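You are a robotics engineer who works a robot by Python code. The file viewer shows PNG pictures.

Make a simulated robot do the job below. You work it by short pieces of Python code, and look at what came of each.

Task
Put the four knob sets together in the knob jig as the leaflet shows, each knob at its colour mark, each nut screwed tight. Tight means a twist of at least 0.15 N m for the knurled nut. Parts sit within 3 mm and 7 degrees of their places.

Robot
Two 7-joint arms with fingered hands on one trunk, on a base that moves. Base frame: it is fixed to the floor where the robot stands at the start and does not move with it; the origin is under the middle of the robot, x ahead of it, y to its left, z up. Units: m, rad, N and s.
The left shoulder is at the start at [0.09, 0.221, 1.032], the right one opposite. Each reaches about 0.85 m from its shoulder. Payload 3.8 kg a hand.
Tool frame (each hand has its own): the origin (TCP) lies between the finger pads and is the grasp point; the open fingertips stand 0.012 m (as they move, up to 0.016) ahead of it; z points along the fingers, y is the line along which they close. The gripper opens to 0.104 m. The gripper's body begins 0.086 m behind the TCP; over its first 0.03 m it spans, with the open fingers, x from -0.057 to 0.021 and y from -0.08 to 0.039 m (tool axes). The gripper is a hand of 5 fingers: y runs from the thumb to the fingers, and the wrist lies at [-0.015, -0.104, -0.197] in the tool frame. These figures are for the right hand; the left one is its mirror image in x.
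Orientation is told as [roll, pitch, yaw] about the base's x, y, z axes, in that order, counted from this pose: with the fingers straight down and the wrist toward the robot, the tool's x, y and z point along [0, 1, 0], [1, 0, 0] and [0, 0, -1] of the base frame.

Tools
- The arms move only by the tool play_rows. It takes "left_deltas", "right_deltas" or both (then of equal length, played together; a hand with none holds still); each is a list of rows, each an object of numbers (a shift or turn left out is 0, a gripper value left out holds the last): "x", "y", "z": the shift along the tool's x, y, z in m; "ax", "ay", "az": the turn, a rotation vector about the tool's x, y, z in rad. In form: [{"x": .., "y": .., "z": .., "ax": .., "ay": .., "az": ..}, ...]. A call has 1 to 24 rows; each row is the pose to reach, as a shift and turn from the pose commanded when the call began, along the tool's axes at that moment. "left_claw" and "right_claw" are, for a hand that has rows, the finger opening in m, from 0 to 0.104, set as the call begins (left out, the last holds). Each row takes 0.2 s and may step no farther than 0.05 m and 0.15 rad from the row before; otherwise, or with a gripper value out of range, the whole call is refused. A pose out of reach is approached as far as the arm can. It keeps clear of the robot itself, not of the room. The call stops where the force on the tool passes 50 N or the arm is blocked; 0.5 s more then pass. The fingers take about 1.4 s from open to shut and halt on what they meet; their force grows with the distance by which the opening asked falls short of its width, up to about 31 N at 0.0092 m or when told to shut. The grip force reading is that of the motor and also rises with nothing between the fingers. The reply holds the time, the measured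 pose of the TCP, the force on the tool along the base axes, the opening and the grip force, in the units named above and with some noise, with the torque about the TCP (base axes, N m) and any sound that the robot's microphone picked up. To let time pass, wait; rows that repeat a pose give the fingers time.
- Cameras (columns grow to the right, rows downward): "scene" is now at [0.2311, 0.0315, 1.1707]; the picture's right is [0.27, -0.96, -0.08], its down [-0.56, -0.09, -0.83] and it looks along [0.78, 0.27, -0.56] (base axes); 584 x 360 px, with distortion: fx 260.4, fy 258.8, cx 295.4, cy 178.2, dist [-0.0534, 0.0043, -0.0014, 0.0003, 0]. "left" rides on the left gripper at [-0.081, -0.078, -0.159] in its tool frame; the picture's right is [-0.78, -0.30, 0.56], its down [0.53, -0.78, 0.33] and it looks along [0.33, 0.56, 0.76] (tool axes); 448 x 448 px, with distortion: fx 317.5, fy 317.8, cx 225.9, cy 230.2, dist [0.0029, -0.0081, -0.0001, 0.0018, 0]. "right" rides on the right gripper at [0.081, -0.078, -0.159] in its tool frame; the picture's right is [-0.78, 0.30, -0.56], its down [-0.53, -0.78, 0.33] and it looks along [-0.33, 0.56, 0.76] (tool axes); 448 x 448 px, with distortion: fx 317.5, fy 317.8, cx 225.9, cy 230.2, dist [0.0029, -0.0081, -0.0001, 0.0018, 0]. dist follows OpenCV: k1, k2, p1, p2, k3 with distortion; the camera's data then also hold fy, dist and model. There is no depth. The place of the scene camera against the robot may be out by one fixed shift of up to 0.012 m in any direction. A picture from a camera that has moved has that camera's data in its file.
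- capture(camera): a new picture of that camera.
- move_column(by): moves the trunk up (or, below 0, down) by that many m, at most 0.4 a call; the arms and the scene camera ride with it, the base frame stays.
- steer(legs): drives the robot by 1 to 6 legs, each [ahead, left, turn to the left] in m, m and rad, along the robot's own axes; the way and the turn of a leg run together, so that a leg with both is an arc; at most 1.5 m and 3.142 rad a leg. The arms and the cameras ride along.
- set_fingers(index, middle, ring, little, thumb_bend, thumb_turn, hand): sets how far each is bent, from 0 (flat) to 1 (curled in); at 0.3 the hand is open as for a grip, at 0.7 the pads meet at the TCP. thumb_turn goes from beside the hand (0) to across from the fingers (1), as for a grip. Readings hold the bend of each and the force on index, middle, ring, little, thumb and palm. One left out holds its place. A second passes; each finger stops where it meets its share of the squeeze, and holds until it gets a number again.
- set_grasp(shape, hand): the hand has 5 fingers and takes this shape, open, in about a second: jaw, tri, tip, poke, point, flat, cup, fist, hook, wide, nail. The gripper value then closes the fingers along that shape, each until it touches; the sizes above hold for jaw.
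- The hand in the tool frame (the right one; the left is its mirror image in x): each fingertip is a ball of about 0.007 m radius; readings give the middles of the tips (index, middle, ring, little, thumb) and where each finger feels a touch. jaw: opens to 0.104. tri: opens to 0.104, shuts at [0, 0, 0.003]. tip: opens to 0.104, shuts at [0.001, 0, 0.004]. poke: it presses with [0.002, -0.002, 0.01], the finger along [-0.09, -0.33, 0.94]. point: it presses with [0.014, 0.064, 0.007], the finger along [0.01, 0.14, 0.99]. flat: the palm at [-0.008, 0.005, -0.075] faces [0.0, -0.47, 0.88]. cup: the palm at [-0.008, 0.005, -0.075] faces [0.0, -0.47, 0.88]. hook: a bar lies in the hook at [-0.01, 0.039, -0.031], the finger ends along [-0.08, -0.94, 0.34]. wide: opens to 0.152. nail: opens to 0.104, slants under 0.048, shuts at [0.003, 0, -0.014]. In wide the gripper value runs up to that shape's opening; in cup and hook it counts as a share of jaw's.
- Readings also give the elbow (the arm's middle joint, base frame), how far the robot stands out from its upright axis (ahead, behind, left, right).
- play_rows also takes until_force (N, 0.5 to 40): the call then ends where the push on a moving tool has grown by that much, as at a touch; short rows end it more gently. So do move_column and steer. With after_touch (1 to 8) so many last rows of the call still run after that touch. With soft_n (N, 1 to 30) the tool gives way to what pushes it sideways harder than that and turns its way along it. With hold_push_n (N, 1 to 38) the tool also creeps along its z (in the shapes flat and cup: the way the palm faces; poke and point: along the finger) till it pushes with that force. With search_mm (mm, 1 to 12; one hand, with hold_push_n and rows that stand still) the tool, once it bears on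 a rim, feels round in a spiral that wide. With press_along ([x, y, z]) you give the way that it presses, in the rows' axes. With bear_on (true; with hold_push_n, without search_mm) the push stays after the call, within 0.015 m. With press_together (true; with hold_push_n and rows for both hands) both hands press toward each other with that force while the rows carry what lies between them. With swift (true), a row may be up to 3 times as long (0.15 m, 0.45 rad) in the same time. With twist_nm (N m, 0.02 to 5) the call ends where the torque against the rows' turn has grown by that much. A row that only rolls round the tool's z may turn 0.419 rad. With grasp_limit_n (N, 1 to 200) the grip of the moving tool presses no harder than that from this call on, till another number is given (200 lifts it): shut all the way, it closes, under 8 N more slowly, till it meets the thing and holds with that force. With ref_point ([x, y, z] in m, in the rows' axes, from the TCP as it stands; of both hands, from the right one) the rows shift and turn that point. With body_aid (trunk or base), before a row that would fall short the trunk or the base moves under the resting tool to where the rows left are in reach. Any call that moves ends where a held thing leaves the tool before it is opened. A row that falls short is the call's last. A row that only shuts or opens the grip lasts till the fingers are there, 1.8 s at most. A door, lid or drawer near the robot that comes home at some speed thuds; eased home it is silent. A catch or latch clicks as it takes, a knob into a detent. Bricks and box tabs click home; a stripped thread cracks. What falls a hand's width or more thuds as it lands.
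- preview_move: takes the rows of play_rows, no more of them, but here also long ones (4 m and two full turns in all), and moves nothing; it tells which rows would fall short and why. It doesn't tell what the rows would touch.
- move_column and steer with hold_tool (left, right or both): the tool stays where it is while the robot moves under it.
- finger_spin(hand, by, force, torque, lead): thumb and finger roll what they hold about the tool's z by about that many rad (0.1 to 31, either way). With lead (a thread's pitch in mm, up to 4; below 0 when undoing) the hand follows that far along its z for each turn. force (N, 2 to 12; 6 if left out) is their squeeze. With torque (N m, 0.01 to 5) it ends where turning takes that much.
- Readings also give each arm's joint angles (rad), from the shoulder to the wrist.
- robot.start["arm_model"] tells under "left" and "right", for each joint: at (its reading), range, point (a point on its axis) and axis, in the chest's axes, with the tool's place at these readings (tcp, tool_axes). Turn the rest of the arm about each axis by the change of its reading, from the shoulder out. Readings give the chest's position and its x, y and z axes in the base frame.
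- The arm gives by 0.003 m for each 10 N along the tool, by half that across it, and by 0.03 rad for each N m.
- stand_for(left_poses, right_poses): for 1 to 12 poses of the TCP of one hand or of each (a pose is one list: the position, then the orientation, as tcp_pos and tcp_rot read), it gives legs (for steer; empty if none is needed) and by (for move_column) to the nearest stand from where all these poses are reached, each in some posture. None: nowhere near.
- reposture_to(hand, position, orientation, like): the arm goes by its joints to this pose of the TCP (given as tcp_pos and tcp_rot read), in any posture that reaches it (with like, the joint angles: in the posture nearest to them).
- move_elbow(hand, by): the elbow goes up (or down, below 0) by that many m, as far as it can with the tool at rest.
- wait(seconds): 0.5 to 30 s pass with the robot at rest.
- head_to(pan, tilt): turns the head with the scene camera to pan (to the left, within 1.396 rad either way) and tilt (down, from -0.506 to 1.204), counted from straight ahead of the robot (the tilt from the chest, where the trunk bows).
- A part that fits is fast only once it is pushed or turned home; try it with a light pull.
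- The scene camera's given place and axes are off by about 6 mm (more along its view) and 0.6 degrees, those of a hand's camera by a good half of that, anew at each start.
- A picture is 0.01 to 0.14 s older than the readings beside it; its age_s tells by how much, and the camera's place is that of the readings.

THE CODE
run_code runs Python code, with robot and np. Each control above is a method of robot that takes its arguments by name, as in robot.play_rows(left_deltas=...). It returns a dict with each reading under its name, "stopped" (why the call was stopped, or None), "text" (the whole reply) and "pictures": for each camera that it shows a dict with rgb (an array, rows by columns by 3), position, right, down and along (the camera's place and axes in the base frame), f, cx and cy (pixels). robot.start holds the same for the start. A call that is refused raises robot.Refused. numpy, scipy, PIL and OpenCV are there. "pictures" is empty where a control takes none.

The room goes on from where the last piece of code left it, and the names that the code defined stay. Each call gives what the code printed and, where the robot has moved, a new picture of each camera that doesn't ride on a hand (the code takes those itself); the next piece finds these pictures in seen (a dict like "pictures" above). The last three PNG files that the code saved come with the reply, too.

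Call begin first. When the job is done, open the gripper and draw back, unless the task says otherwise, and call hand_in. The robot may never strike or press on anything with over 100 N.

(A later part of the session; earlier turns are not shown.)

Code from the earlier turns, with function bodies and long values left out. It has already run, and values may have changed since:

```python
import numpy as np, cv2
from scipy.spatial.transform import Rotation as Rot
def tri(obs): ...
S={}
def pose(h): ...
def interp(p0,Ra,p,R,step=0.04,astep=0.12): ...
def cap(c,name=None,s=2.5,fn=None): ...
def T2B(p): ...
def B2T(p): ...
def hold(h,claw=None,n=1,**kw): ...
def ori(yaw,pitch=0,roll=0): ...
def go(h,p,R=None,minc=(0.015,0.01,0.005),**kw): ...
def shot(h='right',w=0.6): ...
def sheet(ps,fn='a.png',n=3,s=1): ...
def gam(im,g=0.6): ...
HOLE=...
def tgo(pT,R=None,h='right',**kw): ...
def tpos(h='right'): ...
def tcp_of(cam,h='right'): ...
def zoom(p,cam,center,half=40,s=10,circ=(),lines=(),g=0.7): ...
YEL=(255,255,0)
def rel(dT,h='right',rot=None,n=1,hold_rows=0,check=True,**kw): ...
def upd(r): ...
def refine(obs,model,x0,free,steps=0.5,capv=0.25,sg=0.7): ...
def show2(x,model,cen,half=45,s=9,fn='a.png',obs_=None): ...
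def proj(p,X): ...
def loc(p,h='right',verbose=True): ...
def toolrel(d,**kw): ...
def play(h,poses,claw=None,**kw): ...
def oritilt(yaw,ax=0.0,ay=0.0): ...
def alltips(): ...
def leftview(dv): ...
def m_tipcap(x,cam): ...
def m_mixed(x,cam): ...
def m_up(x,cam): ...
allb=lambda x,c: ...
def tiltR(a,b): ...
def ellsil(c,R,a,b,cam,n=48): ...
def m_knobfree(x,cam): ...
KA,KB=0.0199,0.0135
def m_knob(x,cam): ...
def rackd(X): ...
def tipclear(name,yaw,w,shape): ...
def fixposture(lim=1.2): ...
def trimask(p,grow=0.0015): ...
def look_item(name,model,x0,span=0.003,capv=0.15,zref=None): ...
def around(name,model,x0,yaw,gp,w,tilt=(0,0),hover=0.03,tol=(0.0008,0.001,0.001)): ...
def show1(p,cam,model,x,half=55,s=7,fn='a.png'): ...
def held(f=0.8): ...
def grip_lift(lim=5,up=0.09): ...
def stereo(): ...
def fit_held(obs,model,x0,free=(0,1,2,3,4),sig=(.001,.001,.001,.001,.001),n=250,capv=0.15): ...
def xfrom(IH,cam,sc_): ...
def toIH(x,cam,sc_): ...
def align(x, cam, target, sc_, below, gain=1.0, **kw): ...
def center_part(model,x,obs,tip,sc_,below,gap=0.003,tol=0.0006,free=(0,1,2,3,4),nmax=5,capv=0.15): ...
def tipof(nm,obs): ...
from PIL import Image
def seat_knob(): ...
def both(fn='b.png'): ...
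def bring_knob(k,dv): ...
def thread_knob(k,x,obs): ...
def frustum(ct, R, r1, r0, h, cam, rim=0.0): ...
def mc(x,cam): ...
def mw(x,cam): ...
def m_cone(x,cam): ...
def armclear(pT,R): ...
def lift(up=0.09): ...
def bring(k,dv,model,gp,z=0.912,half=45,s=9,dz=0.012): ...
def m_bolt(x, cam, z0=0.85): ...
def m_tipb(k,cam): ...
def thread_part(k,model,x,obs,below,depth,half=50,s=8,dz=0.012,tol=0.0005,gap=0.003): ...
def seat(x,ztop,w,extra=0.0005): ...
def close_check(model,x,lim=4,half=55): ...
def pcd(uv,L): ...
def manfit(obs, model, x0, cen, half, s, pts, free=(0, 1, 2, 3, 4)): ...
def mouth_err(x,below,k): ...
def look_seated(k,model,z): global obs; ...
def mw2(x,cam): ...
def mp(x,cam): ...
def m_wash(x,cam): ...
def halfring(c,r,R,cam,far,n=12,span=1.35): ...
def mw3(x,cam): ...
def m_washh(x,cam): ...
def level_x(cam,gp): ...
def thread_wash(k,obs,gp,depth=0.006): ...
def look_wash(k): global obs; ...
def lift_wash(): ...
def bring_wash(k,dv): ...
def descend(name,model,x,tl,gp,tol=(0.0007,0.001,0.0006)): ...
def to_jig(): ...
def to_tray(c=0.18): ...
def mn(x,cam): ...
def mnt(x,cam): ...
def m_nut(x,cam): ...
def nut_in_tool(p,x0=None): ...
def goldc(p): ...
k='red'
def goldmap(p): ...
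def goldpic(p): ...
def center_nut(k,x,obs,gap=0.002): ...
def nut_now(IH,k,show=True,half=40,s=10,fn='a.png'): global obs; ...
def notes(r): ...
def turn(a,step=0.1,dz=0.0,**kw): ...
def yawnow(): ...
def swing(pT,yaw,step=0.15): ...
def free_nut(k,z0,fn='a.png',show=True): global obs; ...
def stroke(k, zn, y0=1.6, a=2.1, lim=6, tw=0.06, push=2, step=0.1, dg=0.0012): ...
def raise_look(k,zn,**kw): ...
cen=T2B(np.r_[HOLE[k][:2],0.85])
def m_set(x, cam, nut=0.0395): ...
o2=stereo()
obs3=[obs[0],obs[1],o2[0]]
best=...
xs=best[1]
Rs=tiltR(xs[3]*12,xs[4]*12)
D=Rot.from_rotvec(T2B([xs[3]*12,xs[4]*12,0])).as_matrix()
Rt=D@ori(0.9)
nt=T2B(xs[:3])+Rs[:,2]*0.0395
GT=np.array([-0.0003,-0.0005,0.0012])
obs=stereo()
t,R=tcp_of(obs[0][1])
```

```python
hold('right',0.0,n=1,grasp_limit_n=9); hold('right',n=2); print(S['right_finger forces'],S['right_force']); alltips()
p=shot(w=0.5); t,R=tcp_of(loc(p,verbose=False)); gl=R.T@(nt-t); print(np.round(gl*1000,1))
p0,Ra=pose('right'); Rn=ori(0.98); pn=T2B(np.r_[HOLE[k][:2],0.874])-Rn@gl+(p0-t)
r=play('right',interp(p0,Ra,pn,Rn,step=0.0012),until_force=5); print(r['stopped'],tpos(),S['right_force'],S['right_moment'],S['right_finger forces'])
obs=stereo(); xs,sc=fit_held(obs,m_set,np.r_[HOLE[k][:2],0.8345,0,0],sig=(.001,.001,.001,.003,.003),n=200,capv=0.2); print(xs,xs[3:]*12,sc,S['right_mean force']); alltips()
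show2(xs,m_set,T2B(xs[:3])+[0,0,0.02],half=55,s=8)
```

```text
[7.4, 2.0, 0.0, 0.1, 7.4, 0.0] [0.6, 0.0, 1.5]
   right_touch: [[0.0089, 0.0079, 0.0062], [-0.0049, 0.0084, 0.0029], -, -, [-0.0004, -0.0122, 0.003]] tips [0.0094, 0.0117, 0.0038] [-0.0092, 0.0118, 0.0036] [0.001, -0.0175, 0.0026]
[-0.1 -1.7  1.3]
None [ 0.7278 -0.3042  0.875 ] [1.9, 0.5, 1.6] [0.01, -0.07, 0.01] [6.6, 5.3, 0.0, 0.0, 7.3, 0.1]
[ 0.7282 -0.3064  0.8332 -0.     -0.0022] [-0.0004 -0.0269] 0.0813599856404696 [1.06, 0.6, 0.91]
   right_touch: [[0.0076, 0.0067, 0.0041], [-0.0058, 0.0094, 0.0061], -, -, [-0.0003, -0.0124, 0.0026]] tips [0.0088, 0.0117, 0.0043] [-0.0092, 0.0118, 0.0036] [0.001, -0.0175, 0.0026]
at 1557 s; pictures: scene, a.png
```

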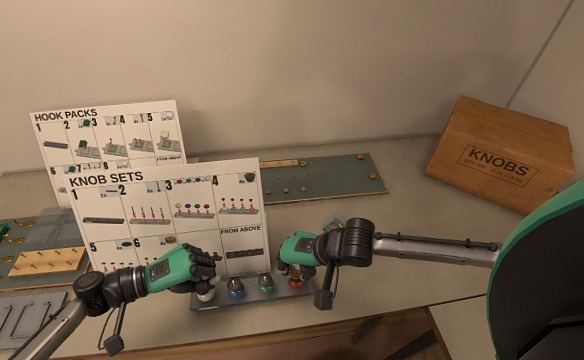

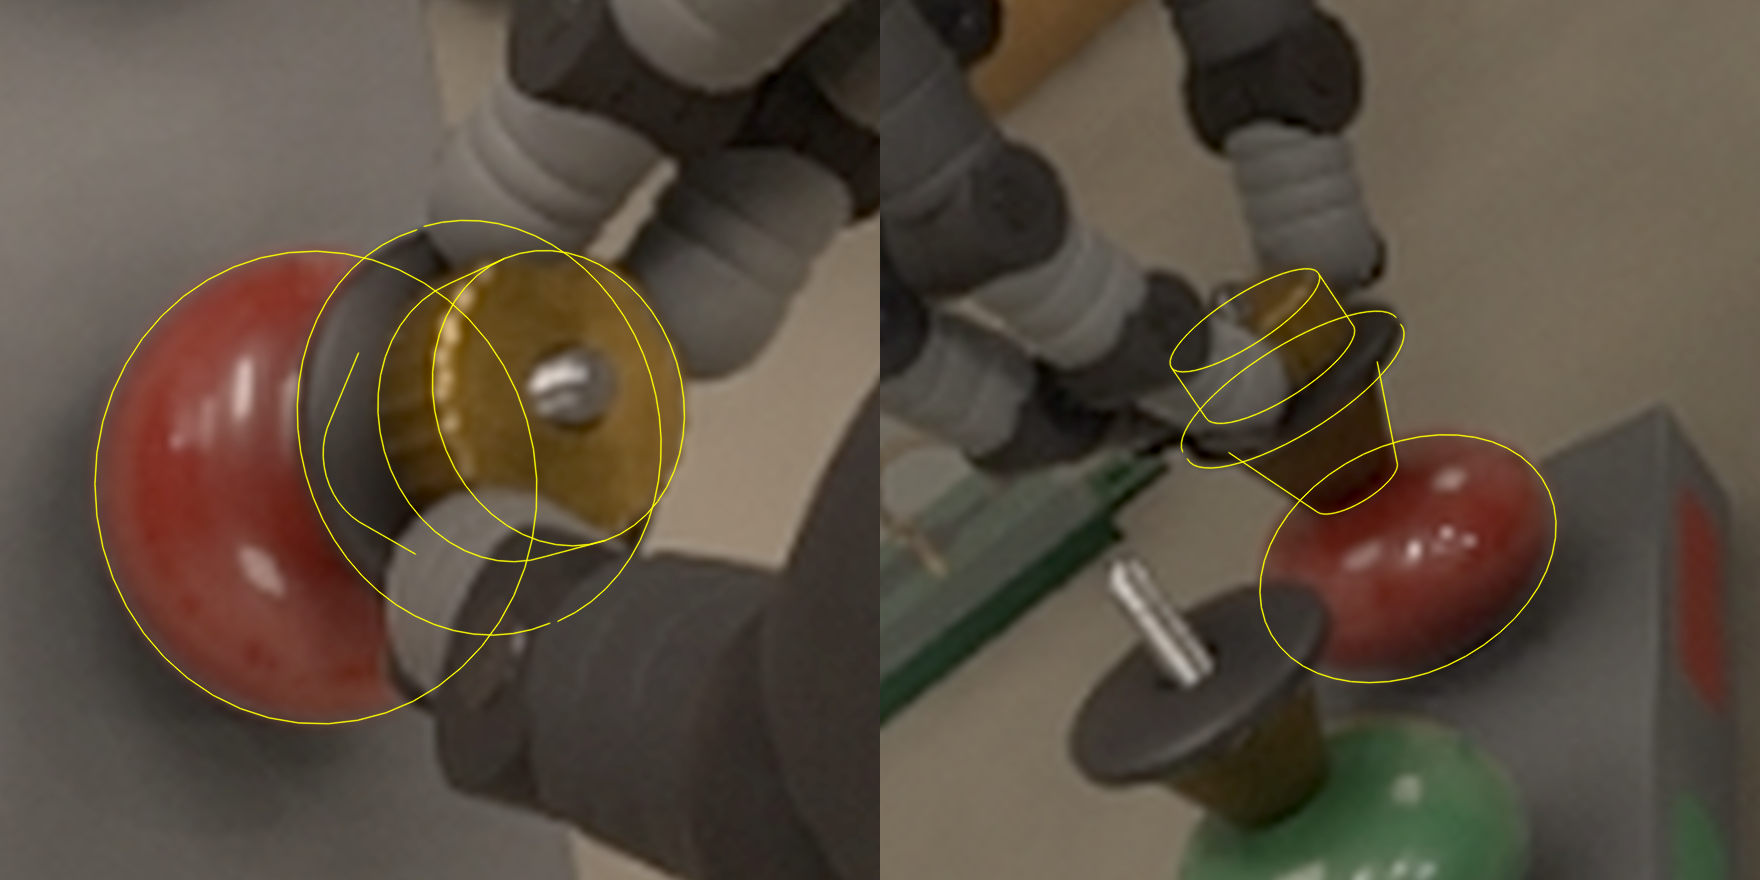

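```python
hold('right',0.034,n=2,grasp_limit_n=200); print(S['right_finger forces'])
rel([0,0,0.03],n=4); tgo([0.735,-0.325,0.915],ori(0.9))
def look_set(k,nut=0.0395,fn='a.png',show=True):
    global obs
    obs=stereo(); md=lambda x,c:m_set(x,c,nut)
    xs,sc=fit_held(obs,md,np.r_[HOLE[k][:2],0.834,0,0],sig=(.001,.001,.001,.003,.003),n=200,capv=0.2); Rs=tiltR(xs[3]*12,xs[4]*12)
    nt=B2T(T2B(xs[:3])+Rs[:,2]*nut); xn,scn=fit_held(obs,m_nut,np.r_[nt,xs[3:]],free=(0,1,2),sig=(.0005,.0005,.0007),n=80,capv=0.2)
    print(k,'knob-hole mm',np.round((xs[:3]-np.r_[HOLE[k][:2],0.821])*1000,1),'tilt',np.round(xs[3:]*12,3),'sc',round(sc,3),'nut',np.round(xn[:3],4),np.round((xn[:2]-HOLE[k][:2])*1000,1),round(scn,3))
    if show: show2(xs,md,T2B(xs[:3])+[0,0,0.02],half=55,s=8,fn=fn)
    return xs,xn
xs,xn=look_set(k)
```

```text
[0.0, 0.0, 0.1, 0.0, 0.0, 0.0]
red knob-hole mm [ 1.1 -1.4 12.9] tilt [-0.022 -0.021] sc 0.122 nut [ 0.7277 -0.3061  0.8731] [ 0.5 -0.7] 0.145
at 1561 s; pictures: scene, a.png
```

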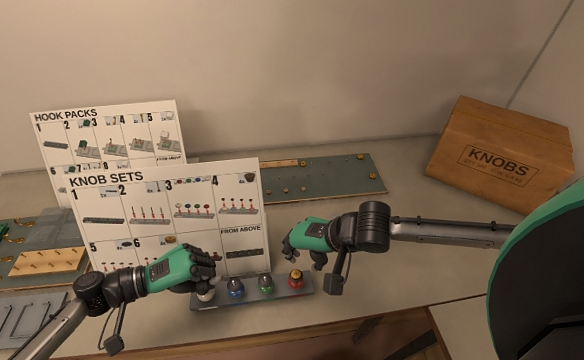

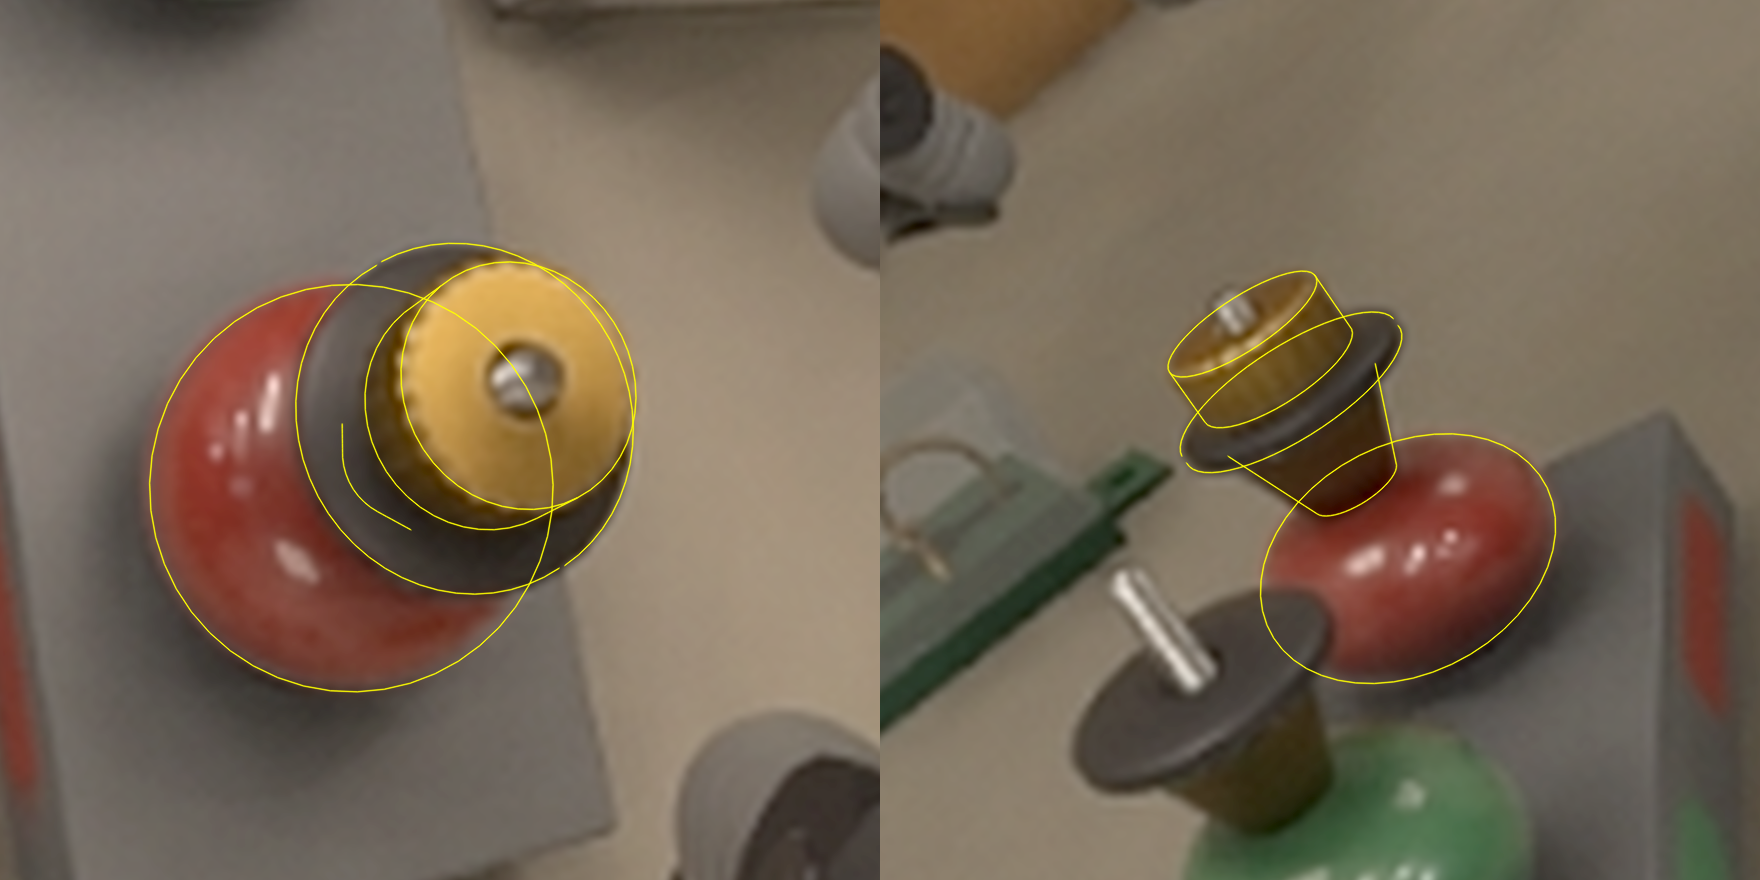

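```python
JC=np.mean([HOLE[k_][:2] for k_ in HOLE],0); JA=np.arctan2(HOLE['white'][0]-HOLE['red'][0],HOLE['white'][1]-HOLE['red'][1])
def jigpts(x):
    # x: du,dv,dtheta*0.14,half width,half length
    a=-JA+x[2]/0.14; Rj=np.array([[np.cos(a),-np.sin(a)],[np.sin(a),np.cos(a)]])
    return lambda s,t,z=0.821:T2B(np.r_[JC+x[:2]+Rj@[s*x[3],t*x[4]],z])
def m_jig(x,cam):
    P=jigpts(x); L=[np.linspace(P(-1,-1),P(-1,1),60),np.linspace(P(-1,-1),P(1,-1),14),np.linspace(P(1,-1),P(1,1),60),np.linspace(P(-1,1),P(1,1),14),np.linspace(P(-1,-1,0.802),P(-1,1,0.802),60)]
    out=[]
    for l in L:
        uv=proj(cam,l); ok=(uv.min(1)>3)&(uv.max(1)<444)&((l-cam['position'])@cam['along']>0.05)
        if ok.sum()>2: out.append(l[ok])
    return out
tgo([0.745,-0.28,0.96],ori(0.9)); oj=stereo()
xj=np.array([0,0,0,0.025,0.14])
xj,sc=fit_held(oj+obs,m_jig,xj,free=(0,1,2,3,4),sig=(.001,.001,.001,.001,.002),n=300,capv=0.15); print(np.round(xj*1000,2),sc)
sheet([zoom(p,c,c['position']+c['along']*0.2,half=224,s=2.1,g=0.6,lines=[(L,YEL) for L in m_jig(xj,c)]) for p,c,m in oj],'a.png',n=2)
```

```text
[ -0.37  -0.2    0.6   27.67 145.08] 0.06490698293534218
at 1563 s; pictures: scene, a.png
```

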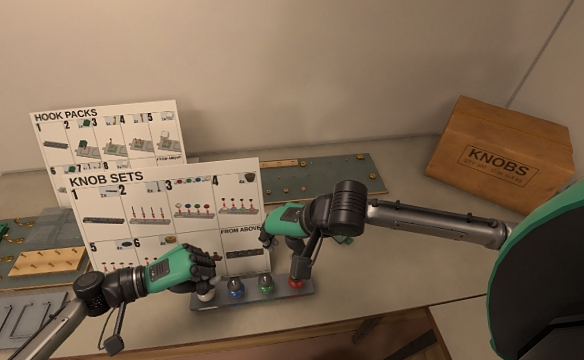

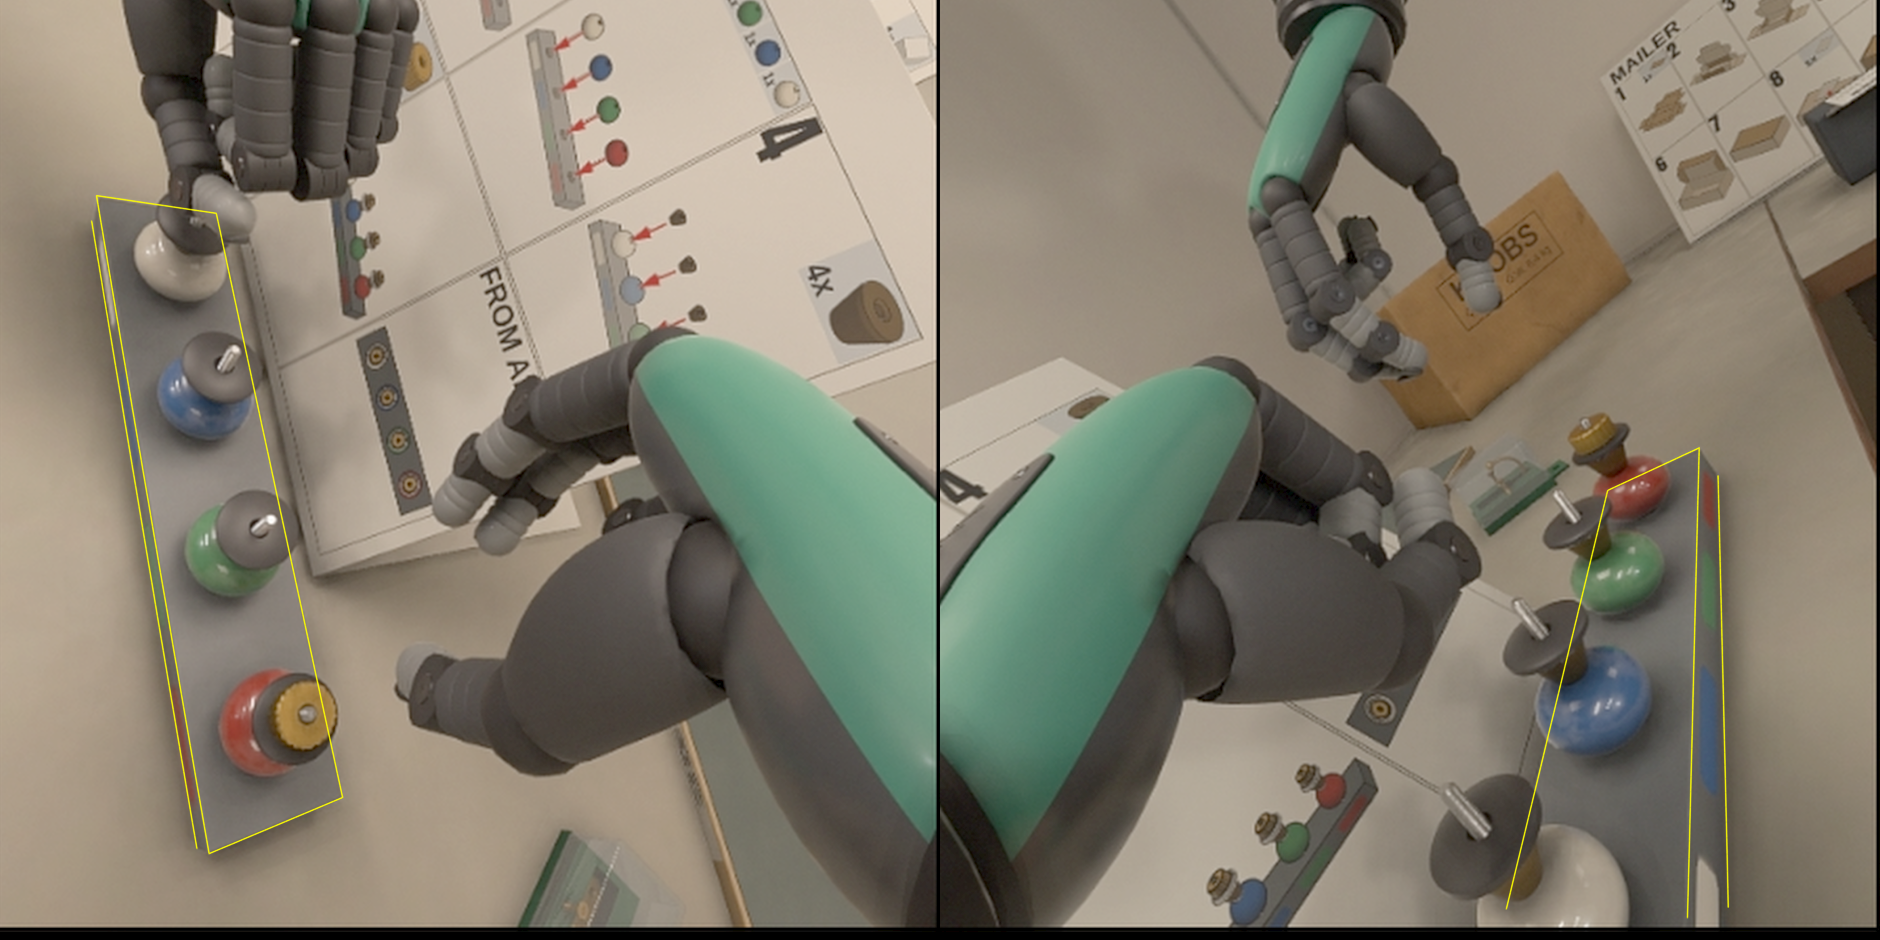

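```python
GT=np.array([-0.0005,-0.001,0.0022])
def onto_nut(k,nT,yaw=1.1,ax=-0.05,w=0.032,gp=None):
    gp=GT if gp is None else gp; R=oritilt(yaw,ax,0); nt=T2B(nT)
    hold('right',w,grasp_limit_n=200)
    if tpos()[2]>nT[2]+0.012:
        go('right',nt+[0,0,max(0.03,tpos()[2]-nT[2])]-R@gp,R,step=0.02); go('right',nt+[0,0,0.016]-R@gp,R,step=0.01)
    else:
        p0,Ra=pose('right'); play('right',interp(p0,Ra,nt+[0,0,0.001]-R@gp,R,step=0.002))
    for i in range(6):
        p=shot(w=0.5); c=loc(p,verbose=False); t,Rr=tcp_of(c); e=Rr.T@(nt-t)-gp
        if (np.abs(e)<[0.0006,0.0007,0.0004]).all(): break
        if i==5: break
        r=toolrel(e*(1 if np.linalg.norm(e)>0.003 else 0.7),n=6 if np.linalg.norm(e)>0.003 else 2,until_force=3)
        if r['stopped']: raise Exception('touch')
    print('nut - wanted, tool mm',np.round(e*1000,1),i)
def mz(n=4):
    M=[];F=[]
    for i in range(n): upd(robot.wait(seconds=0.5)); M.append(S['right_moment']); F.append(S['right_mean force'])
    return np.round(np.mean(M,0),3),np.round(np.mean(F,0),1)
def vturn(a,n=4,**kw):
    p0,Ra=pose('right'); ax=Ra.T@np.array([0,0,-1.0]); rows=[dict(zip(('ax','ay','az'),map(float,ax*a*(i+1)/n))) for i in range(n)]
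    return upd(robot.play_rows(right_deltas=rows,**kw))
def jigshift():
    pl=cap('left',s=0); cl=loc(pl,'left',verbose=False); pr=cap('right',s=0); cr=loc(pr,verbose=False)
    y,sc=refine([(pl,cl,None),(pr,cr,None)],m_jig,xj,[0,1,2],capv=0.15); return np.round((y-xj)[:3]*1000,1),[(pr,cr,trimask(pr,0.001)),(pl,cl,None)]
onto_nut(k,xn[:3]); M0,F0=mz(6); print('rest',M0,F0)
hold('right',0.0,n=1,grasp_limit_n=8); hold('right',n=1); print(S['right_finger forces']); alltips()
hold('right',0.0,n=3,grasp_limit_n=20); print(S['right_finger forces'],S['right_finger_force'],mz()); alltips()
js,obs=jigshift(); print(js); show2(xs,m_set,T2B(xs[:3])+[0,0,0.025],half=50,s=9)
```

```text
nut - wanted, tool mm [0.4 0.2 0.2] 2
rest [ 0.008  0.002 -0.005] [ 0.  -0.1  0. ]
[3.3, 2.0, 0.0, 0.1, 5.5, 0.0]
   right_touch: [[0.0073, 0.0077, 0.0031], [-0.0057, 0.0085, 0.0026], -, -, [0.0013, -0.0115, 0.003]] tips [0.0079, 0.0125, 0.0046] [-0.0088, 0.0131, 0.0029] [0.0004, -0.0166, 0.0031]
[7.6, 5.6, 0.0, 0.1, 11.9, 0.0] 13.9 (array([ 0.01 , -0.002,  0.   ]), array([ 0.1, -0.1,  0.2]))
   right_touch: [[0.0082, 0.0084, 0.0039], [-0.0062, 0.0078, 0.0025], -, -, [0.0017, -0.0111, 0.0031]] tips [0.0079, 0.0125, 0.0046] [-0.0088, 0.0113, 0.0041] [-0.0001, -0.0159, 0.0031]
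[-0.  -0.1  0.2]
at 1578 s; pictures: scene, a.png
```

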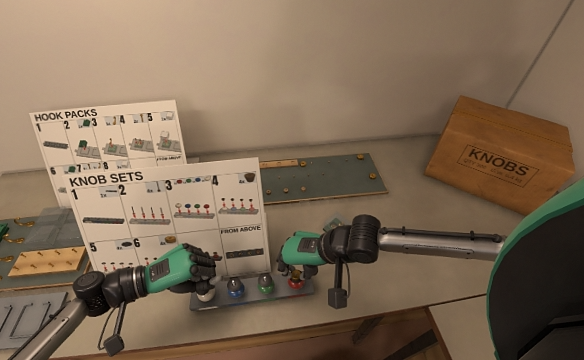

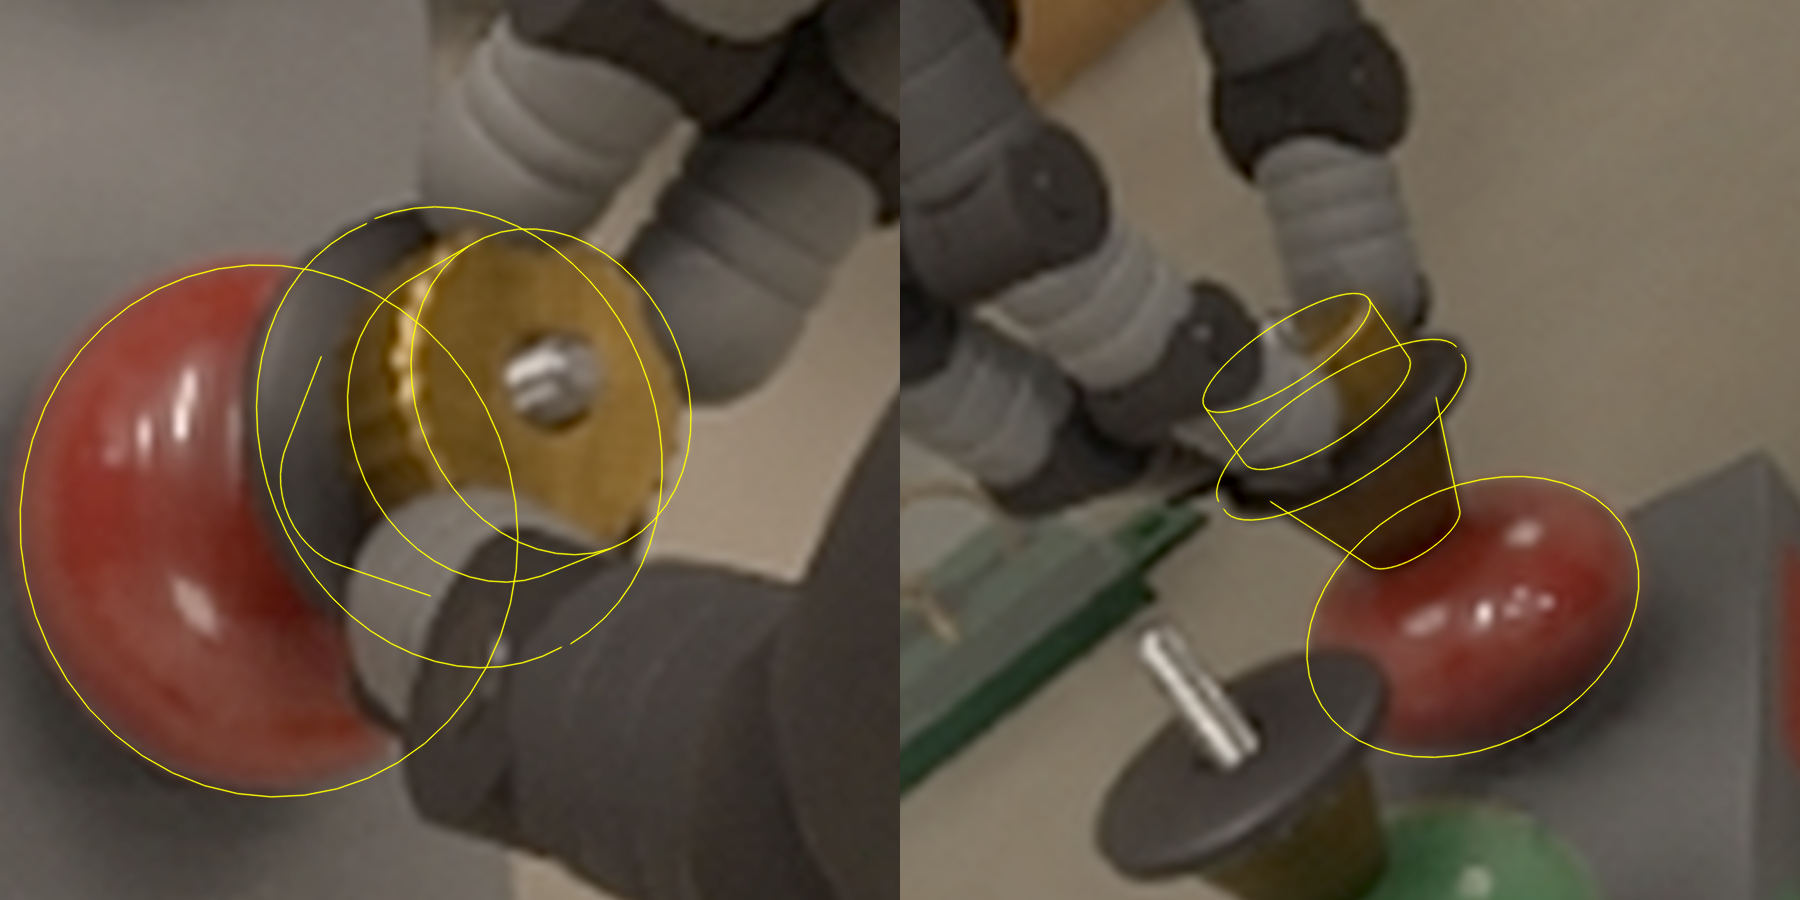

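```python
hold('right',0.0,n=4,grasp_limit_n=28); print(S['right_finger forces'],S['right_finger_force'],mz(2)); alltips()
y0=yawnow()
for i in range(6):
    r=vturn(0.08); M,F=mz(3); js,obs=jigshift()
    print(round(y0-yawnow(),3),'M',M,'F',F,S['right_finger forces'][:5],'jig',js,np.round(tpos(),4),[n_ for n_ in notes(r) if 'joints allow' not in n_]); alltips()
    if M[2]>0.19 or np.abs(js).max()>1.5 or np.abs(F).max()>5: break
show2(xs,m_set,T2B(xs[:3])+[0,0,0.025],half=50,s=9)
```

```text
[11.6, 7.2, 0.0, 0.0, 16.6, 0.0] 19.6 (array([ 0.01, -0.04, -0.04]), array([ 1. , -0.2,  0.5]))
   right_touch: [[0.0078, 0.0093, 0.0048], [-0.0049, 0.0067, 0.0066], -, -, [0.0009, -0.0097, 0.0027]] tips [0.0095, 0.0125, 0.0042] [-0.0092, 0.0103, 0.0026] [0.0003, -0.0151, 0.0017]
0.076 M [-0.033 -0.02   0.   ] F [ 0.5 -0.4  0.7] [19.3, 7.2, 0.0, 0.0, 16.9] jig [-0.  -0.1  0.1] [ 0.7277 -0.3058  0.8749] []
   right_touch: [[0.0086, 0.013, 0.0038], [-0.0056, 0.0049, 0.0061], -, -, [0.0025, -0.0072, 0.0019]] tips [0.0105, 0.0158, 0.0056] [-0.0091, 0.0043, 0.0026] [0.002, -0.0124, 0.002]
0.156 M [-0.027 -0.027  0.003] F [ 0.8 -0.8  1.2] [3.7, 0.1, 0.0, 0.1, 2.0] jig [-0.1  0.1  0.1] [ 0.7282 -0.3053  0.876 ] []
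   right_touch: [[0.005, 0.0109, 0.0091], -, -, -, [0.0098, -0.0003, 0.0032]] tips [0.0025, 0.0114, 0.0027] [-0.0111, 0.002, 0.0017] [0.0059, -0.0039, -0.0012]
  > stopped in row 1 (right hand): the held thing left the tool; the commanded pose is now the measured one
0.155 M [ 0.007 -0.01   0.   ] F [-0.1 -0.1  0. ] [0.0, 0.0, 0.0, 0.0, 0.1] jig [-0.  -0.2  0.4] [ 0.7272 -0.3047  0.8742] ['stopped in row 1 (right hand): the held thing left the tool; the commanded pose is now the measured one']
   no touch tips [0.0082, -0.0017, 0.0036] [-0.0104, -0.0076, -0.0027] [0.0007, 0.0095, -0.0047]
0.235 M [-0.003 -0.013 -0.003] F [-0.1 -0.1  0.1] [0.1, 0.0, 0.0, 0.1, 0.1] jig [-0.  -0.1  0.2] [ 0.7271 -0.3039  0.8753] []
   no touch tips [0.0082, -0.0017, 0.0036] [-0.0104, -0.0076, -0.0027] [0.0007, 0.0095, -0.0047]
0.313 M [-0.007  0.02   0.003] F [-0.1 -0.  -0. ] [0.0, 0.1, 0.0, 0.1, 0.0] jig [ 0.  -0.2  0. ] [ 0.7272 -0.3059  0.8762] []
   no touch tips [0.0082, -0.0017, 0.0036] [-0.0104, -0.0076, -0.0027] [0.0007, 0.0095, -0.0047]
0.394 M [ 0.02  -0.01   0.003] F [ 0.1 -0.2  0. ] [0.0, 0.0, 0.0, 0.0, 0.0] jig [-0.  -0.1  0.2] [ 0.7271 -0.3052  0.8757] []
   no touch tips [0.0082, -0.0017, 0.0036] [-0.0104, -0.0076, -0.0027] [0.0007, 0.0095, -0.0047]
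at 1597 s; pictures: scene, a.png
```

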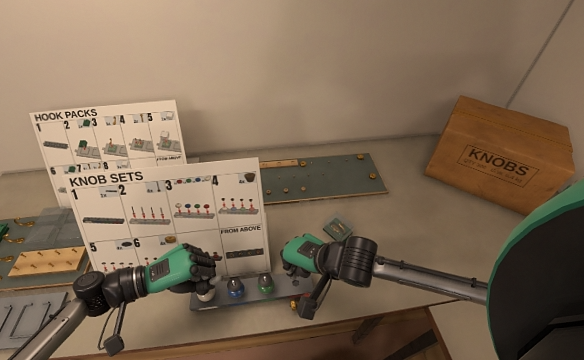

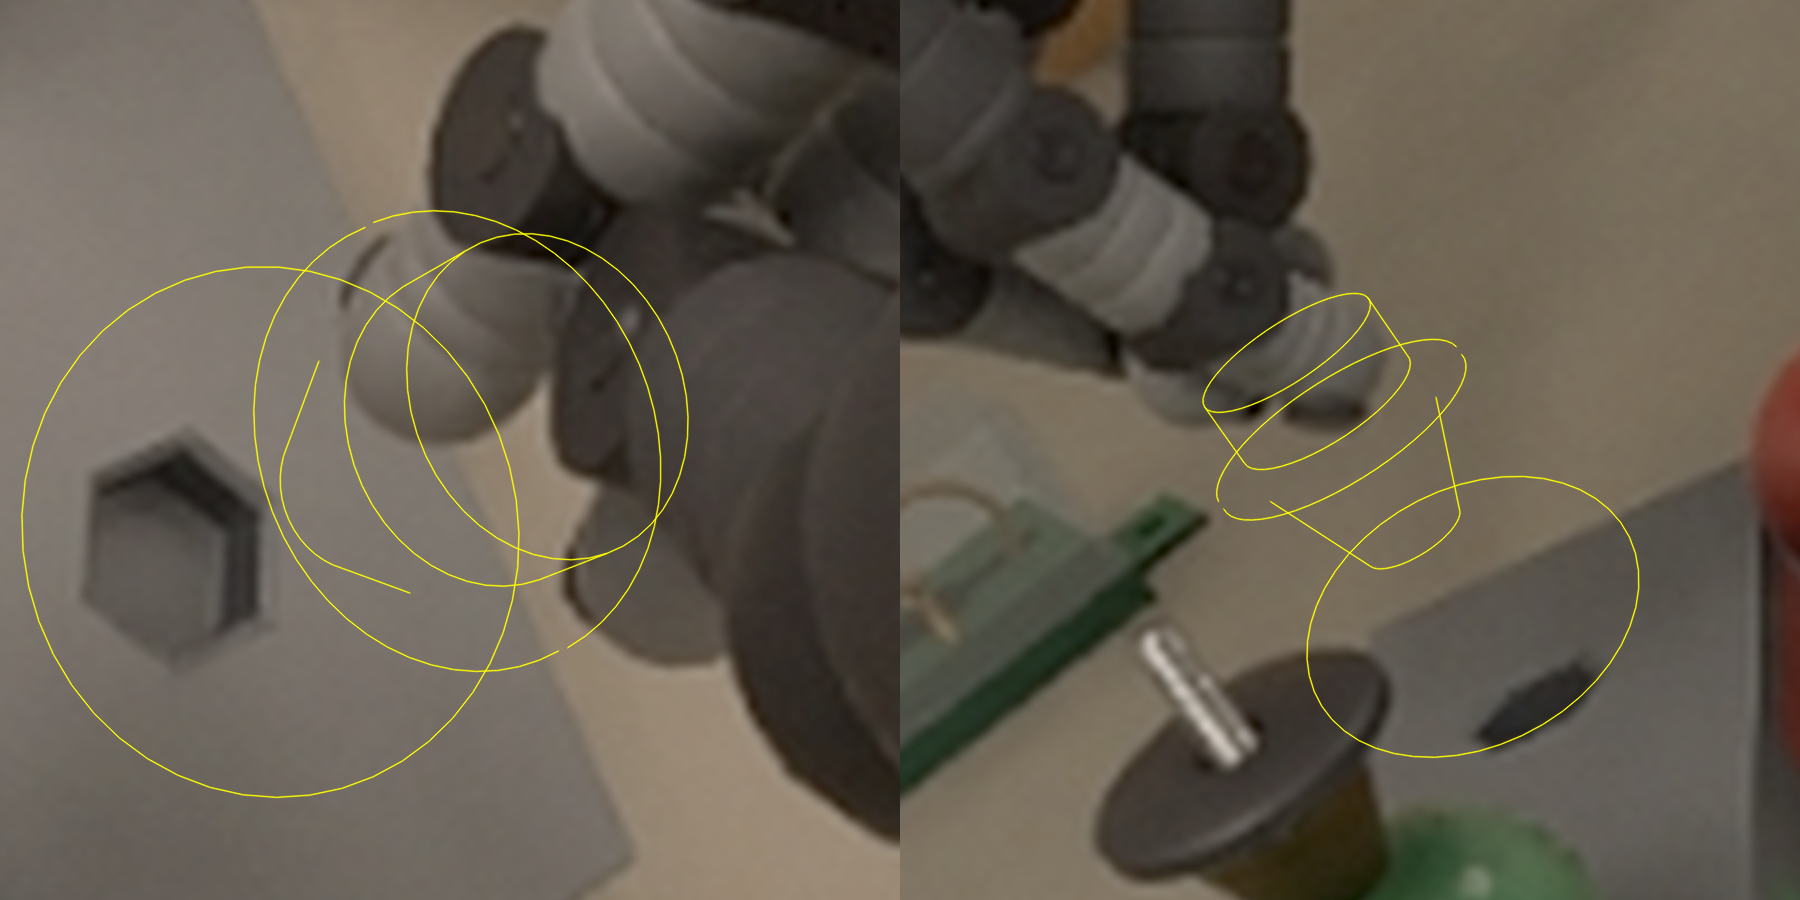

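```python
pl=cap('left',s=0); pr=cap('right',s=0); ps=cap('scene',s=0)
im=np.hstack([gam(pl['rgb'],0.7),gam(pr['rgb'],0.7)]); Image.fromarray(im).resize((1792,896),Image.LANCZOS).save('a.png')
Image.fromarray(gam(ps['rgb'][220:360,200:400],0.7)).resize((1400,980),Image.LANCZOS).save('b.png')
```

```text
at 1597 s; pictures: a.png, b.png
```

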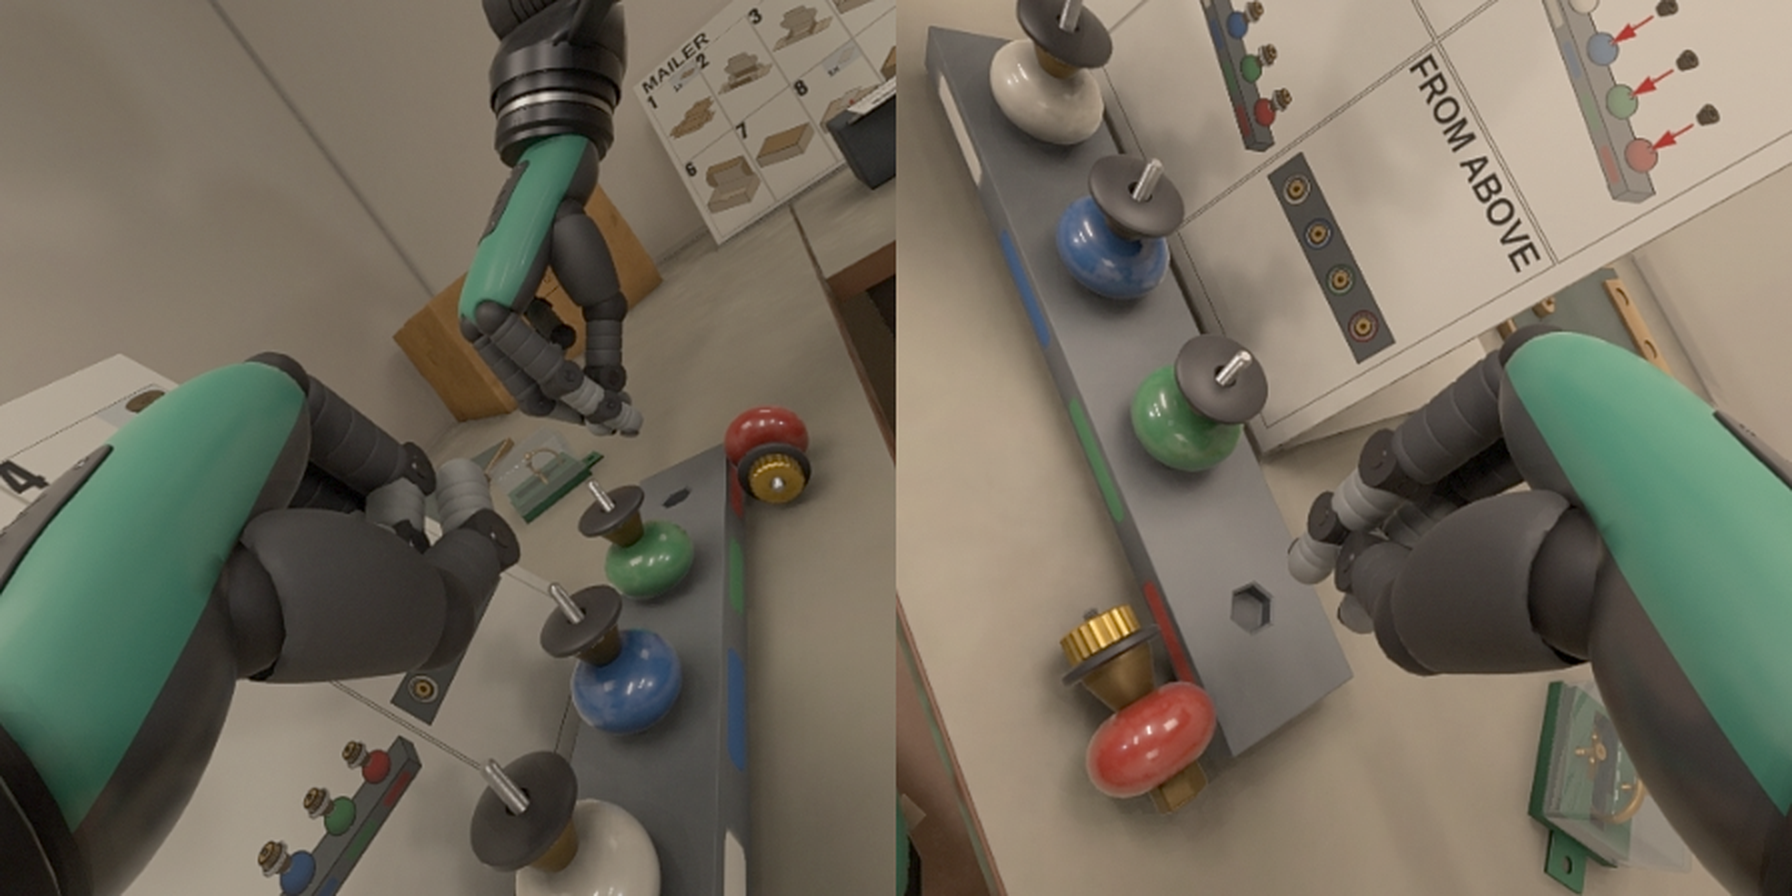

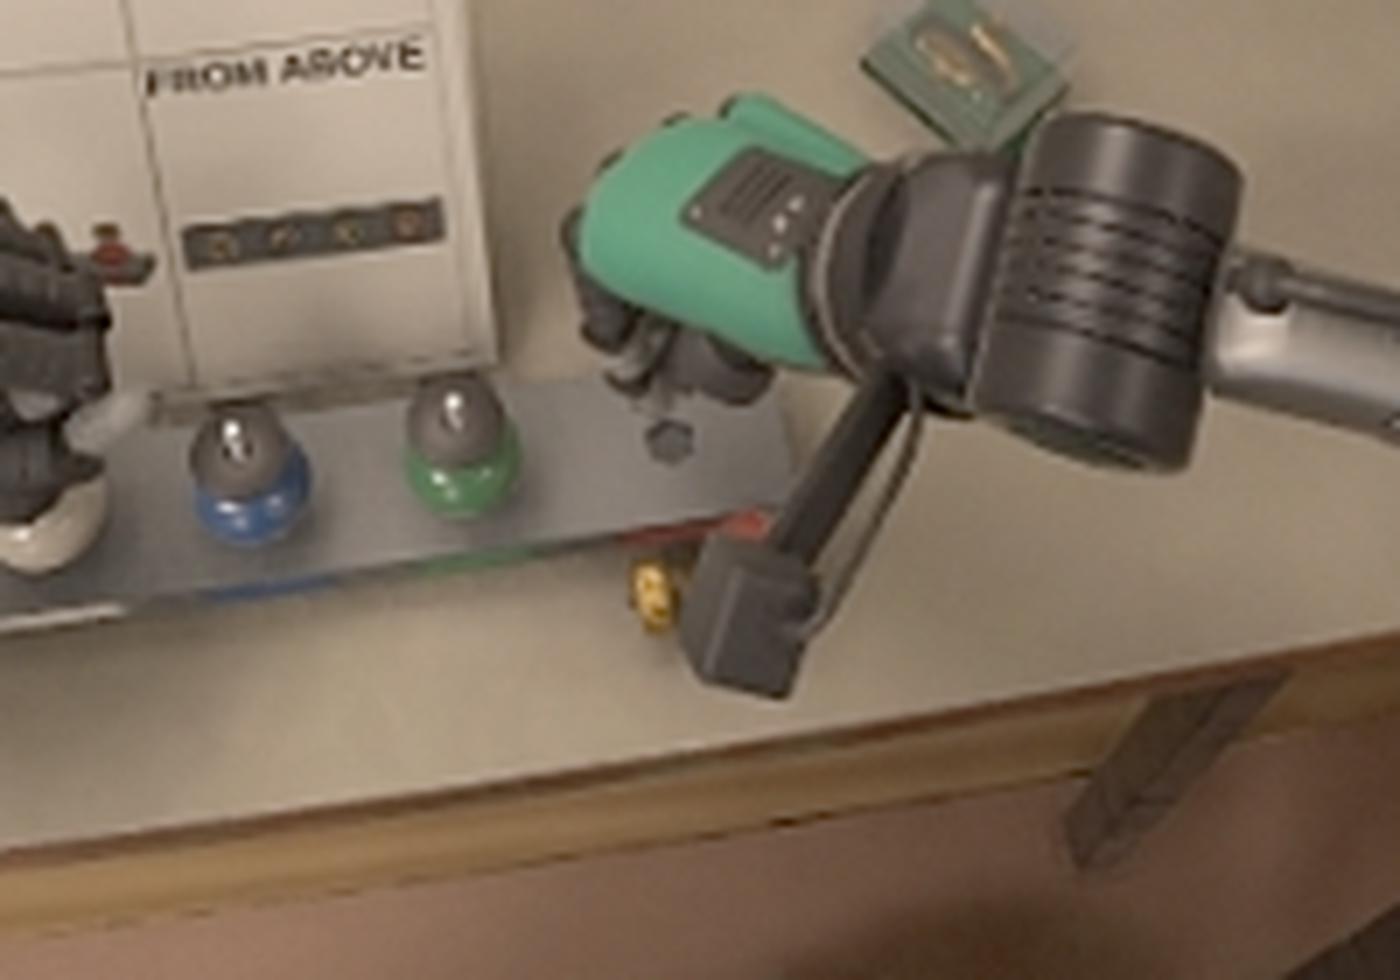

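```python
hold('right',0.05,n=2,grasp_limit_n=200); rel([0,0,0.05],n=5)
RV=[]
for pT,R in [([0.72,-0.33,0.93],ori(0.9)),([0.70,-0.36,0.91],ori(0.5)),([0.76,-0.40,0.95],ori(0.9))]:
    tgo(pT,R); p=shot(w=0.5); RV.append((p,loc(p),trimask(p,0.001)))
pl=cap('left',s=0); RV.append((pl,loc(pl,'left'),None))
def hexpr(c,R,ang,af=0.014,h=0.008):
    a=ang+np.arange(7)*np.pi/3; r=af/np.sqrt(3); top=c+np.c_[r*np.cos(a),r*np.sin(a),0*a]@R.T; return top,top-R[:,2]*h
best=None
c0=B2T(tri([RV[0][1],RV[3][1]],[None,None])) if False else np.array([0.679,-0.335,0.822])
for v0 in (-0.345,-0.338,-0.331,-0.324):
    xx,sc=fit_held(RV,m_set,np.r_[0.679,v0,0.822,-1.71/12,0],sig=(.002,.003,.001,.004,.008),n=250,capv=0.2); print(xx,xx[3:]*12,sc)
    if best is None or sc>best[0]: best=(sc,xx)
xs=best[1]; Rs=tiltR(xs[3]*12,xs[4]*12); print('axis',B2T(Rs[:,2]))
sheet([zoom(p,c,T2B(xs[:3])+Rs[:,2]*0.012,half=60,s=4,g=0.6,lines=[(L,YEL) for L in m_set(xs,c)]) for p,c,m in RV],'a.png',n=4)
sheet([gam(p['rgb'],0.7) for p,c,m in RV[:3]],'b.png',n=3,s=1.45)
```

```text
loc right 69 pts [ 0.6  0.6 -0. ] [-0.1 -0.1  0.1] res 0.03
loc right 23 pts [0.  0.5 0.2] [ 0.2 -0.2  0.2] res 0.04
loc right 48 pts [ 0.2  0.4 -0.1] [-0.6 -0.6 -0.1] res 0.02
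loc left 11 pts [-0.1 -0.  -0.4] [-0.1  0.1  0.1] res 0.03
[ 0.6811 -0.3353  0.816  -0.1447 -0.0016] [-1.7363 -0.0192] 0.08153514284248813
[ 0.6802 -0.3281  0.8182 -0.1361 -0.0108] [-1.6331 -0.1296] 0.11220643010477346
[ 0.6794 -0.3277  0.8192 -0.1404 -0.0073] [-1.6852 -0.0872] 0.10948202126671874
[ 0.6802 -0.3281  0.8182 -0.1361 -0.0108] [-1.633  -0.1298] 0.11220625259162081
axis [-0.0789  0.9946 -0.0674]
at 1606 s; pictures: scene, a.png, b.png
```

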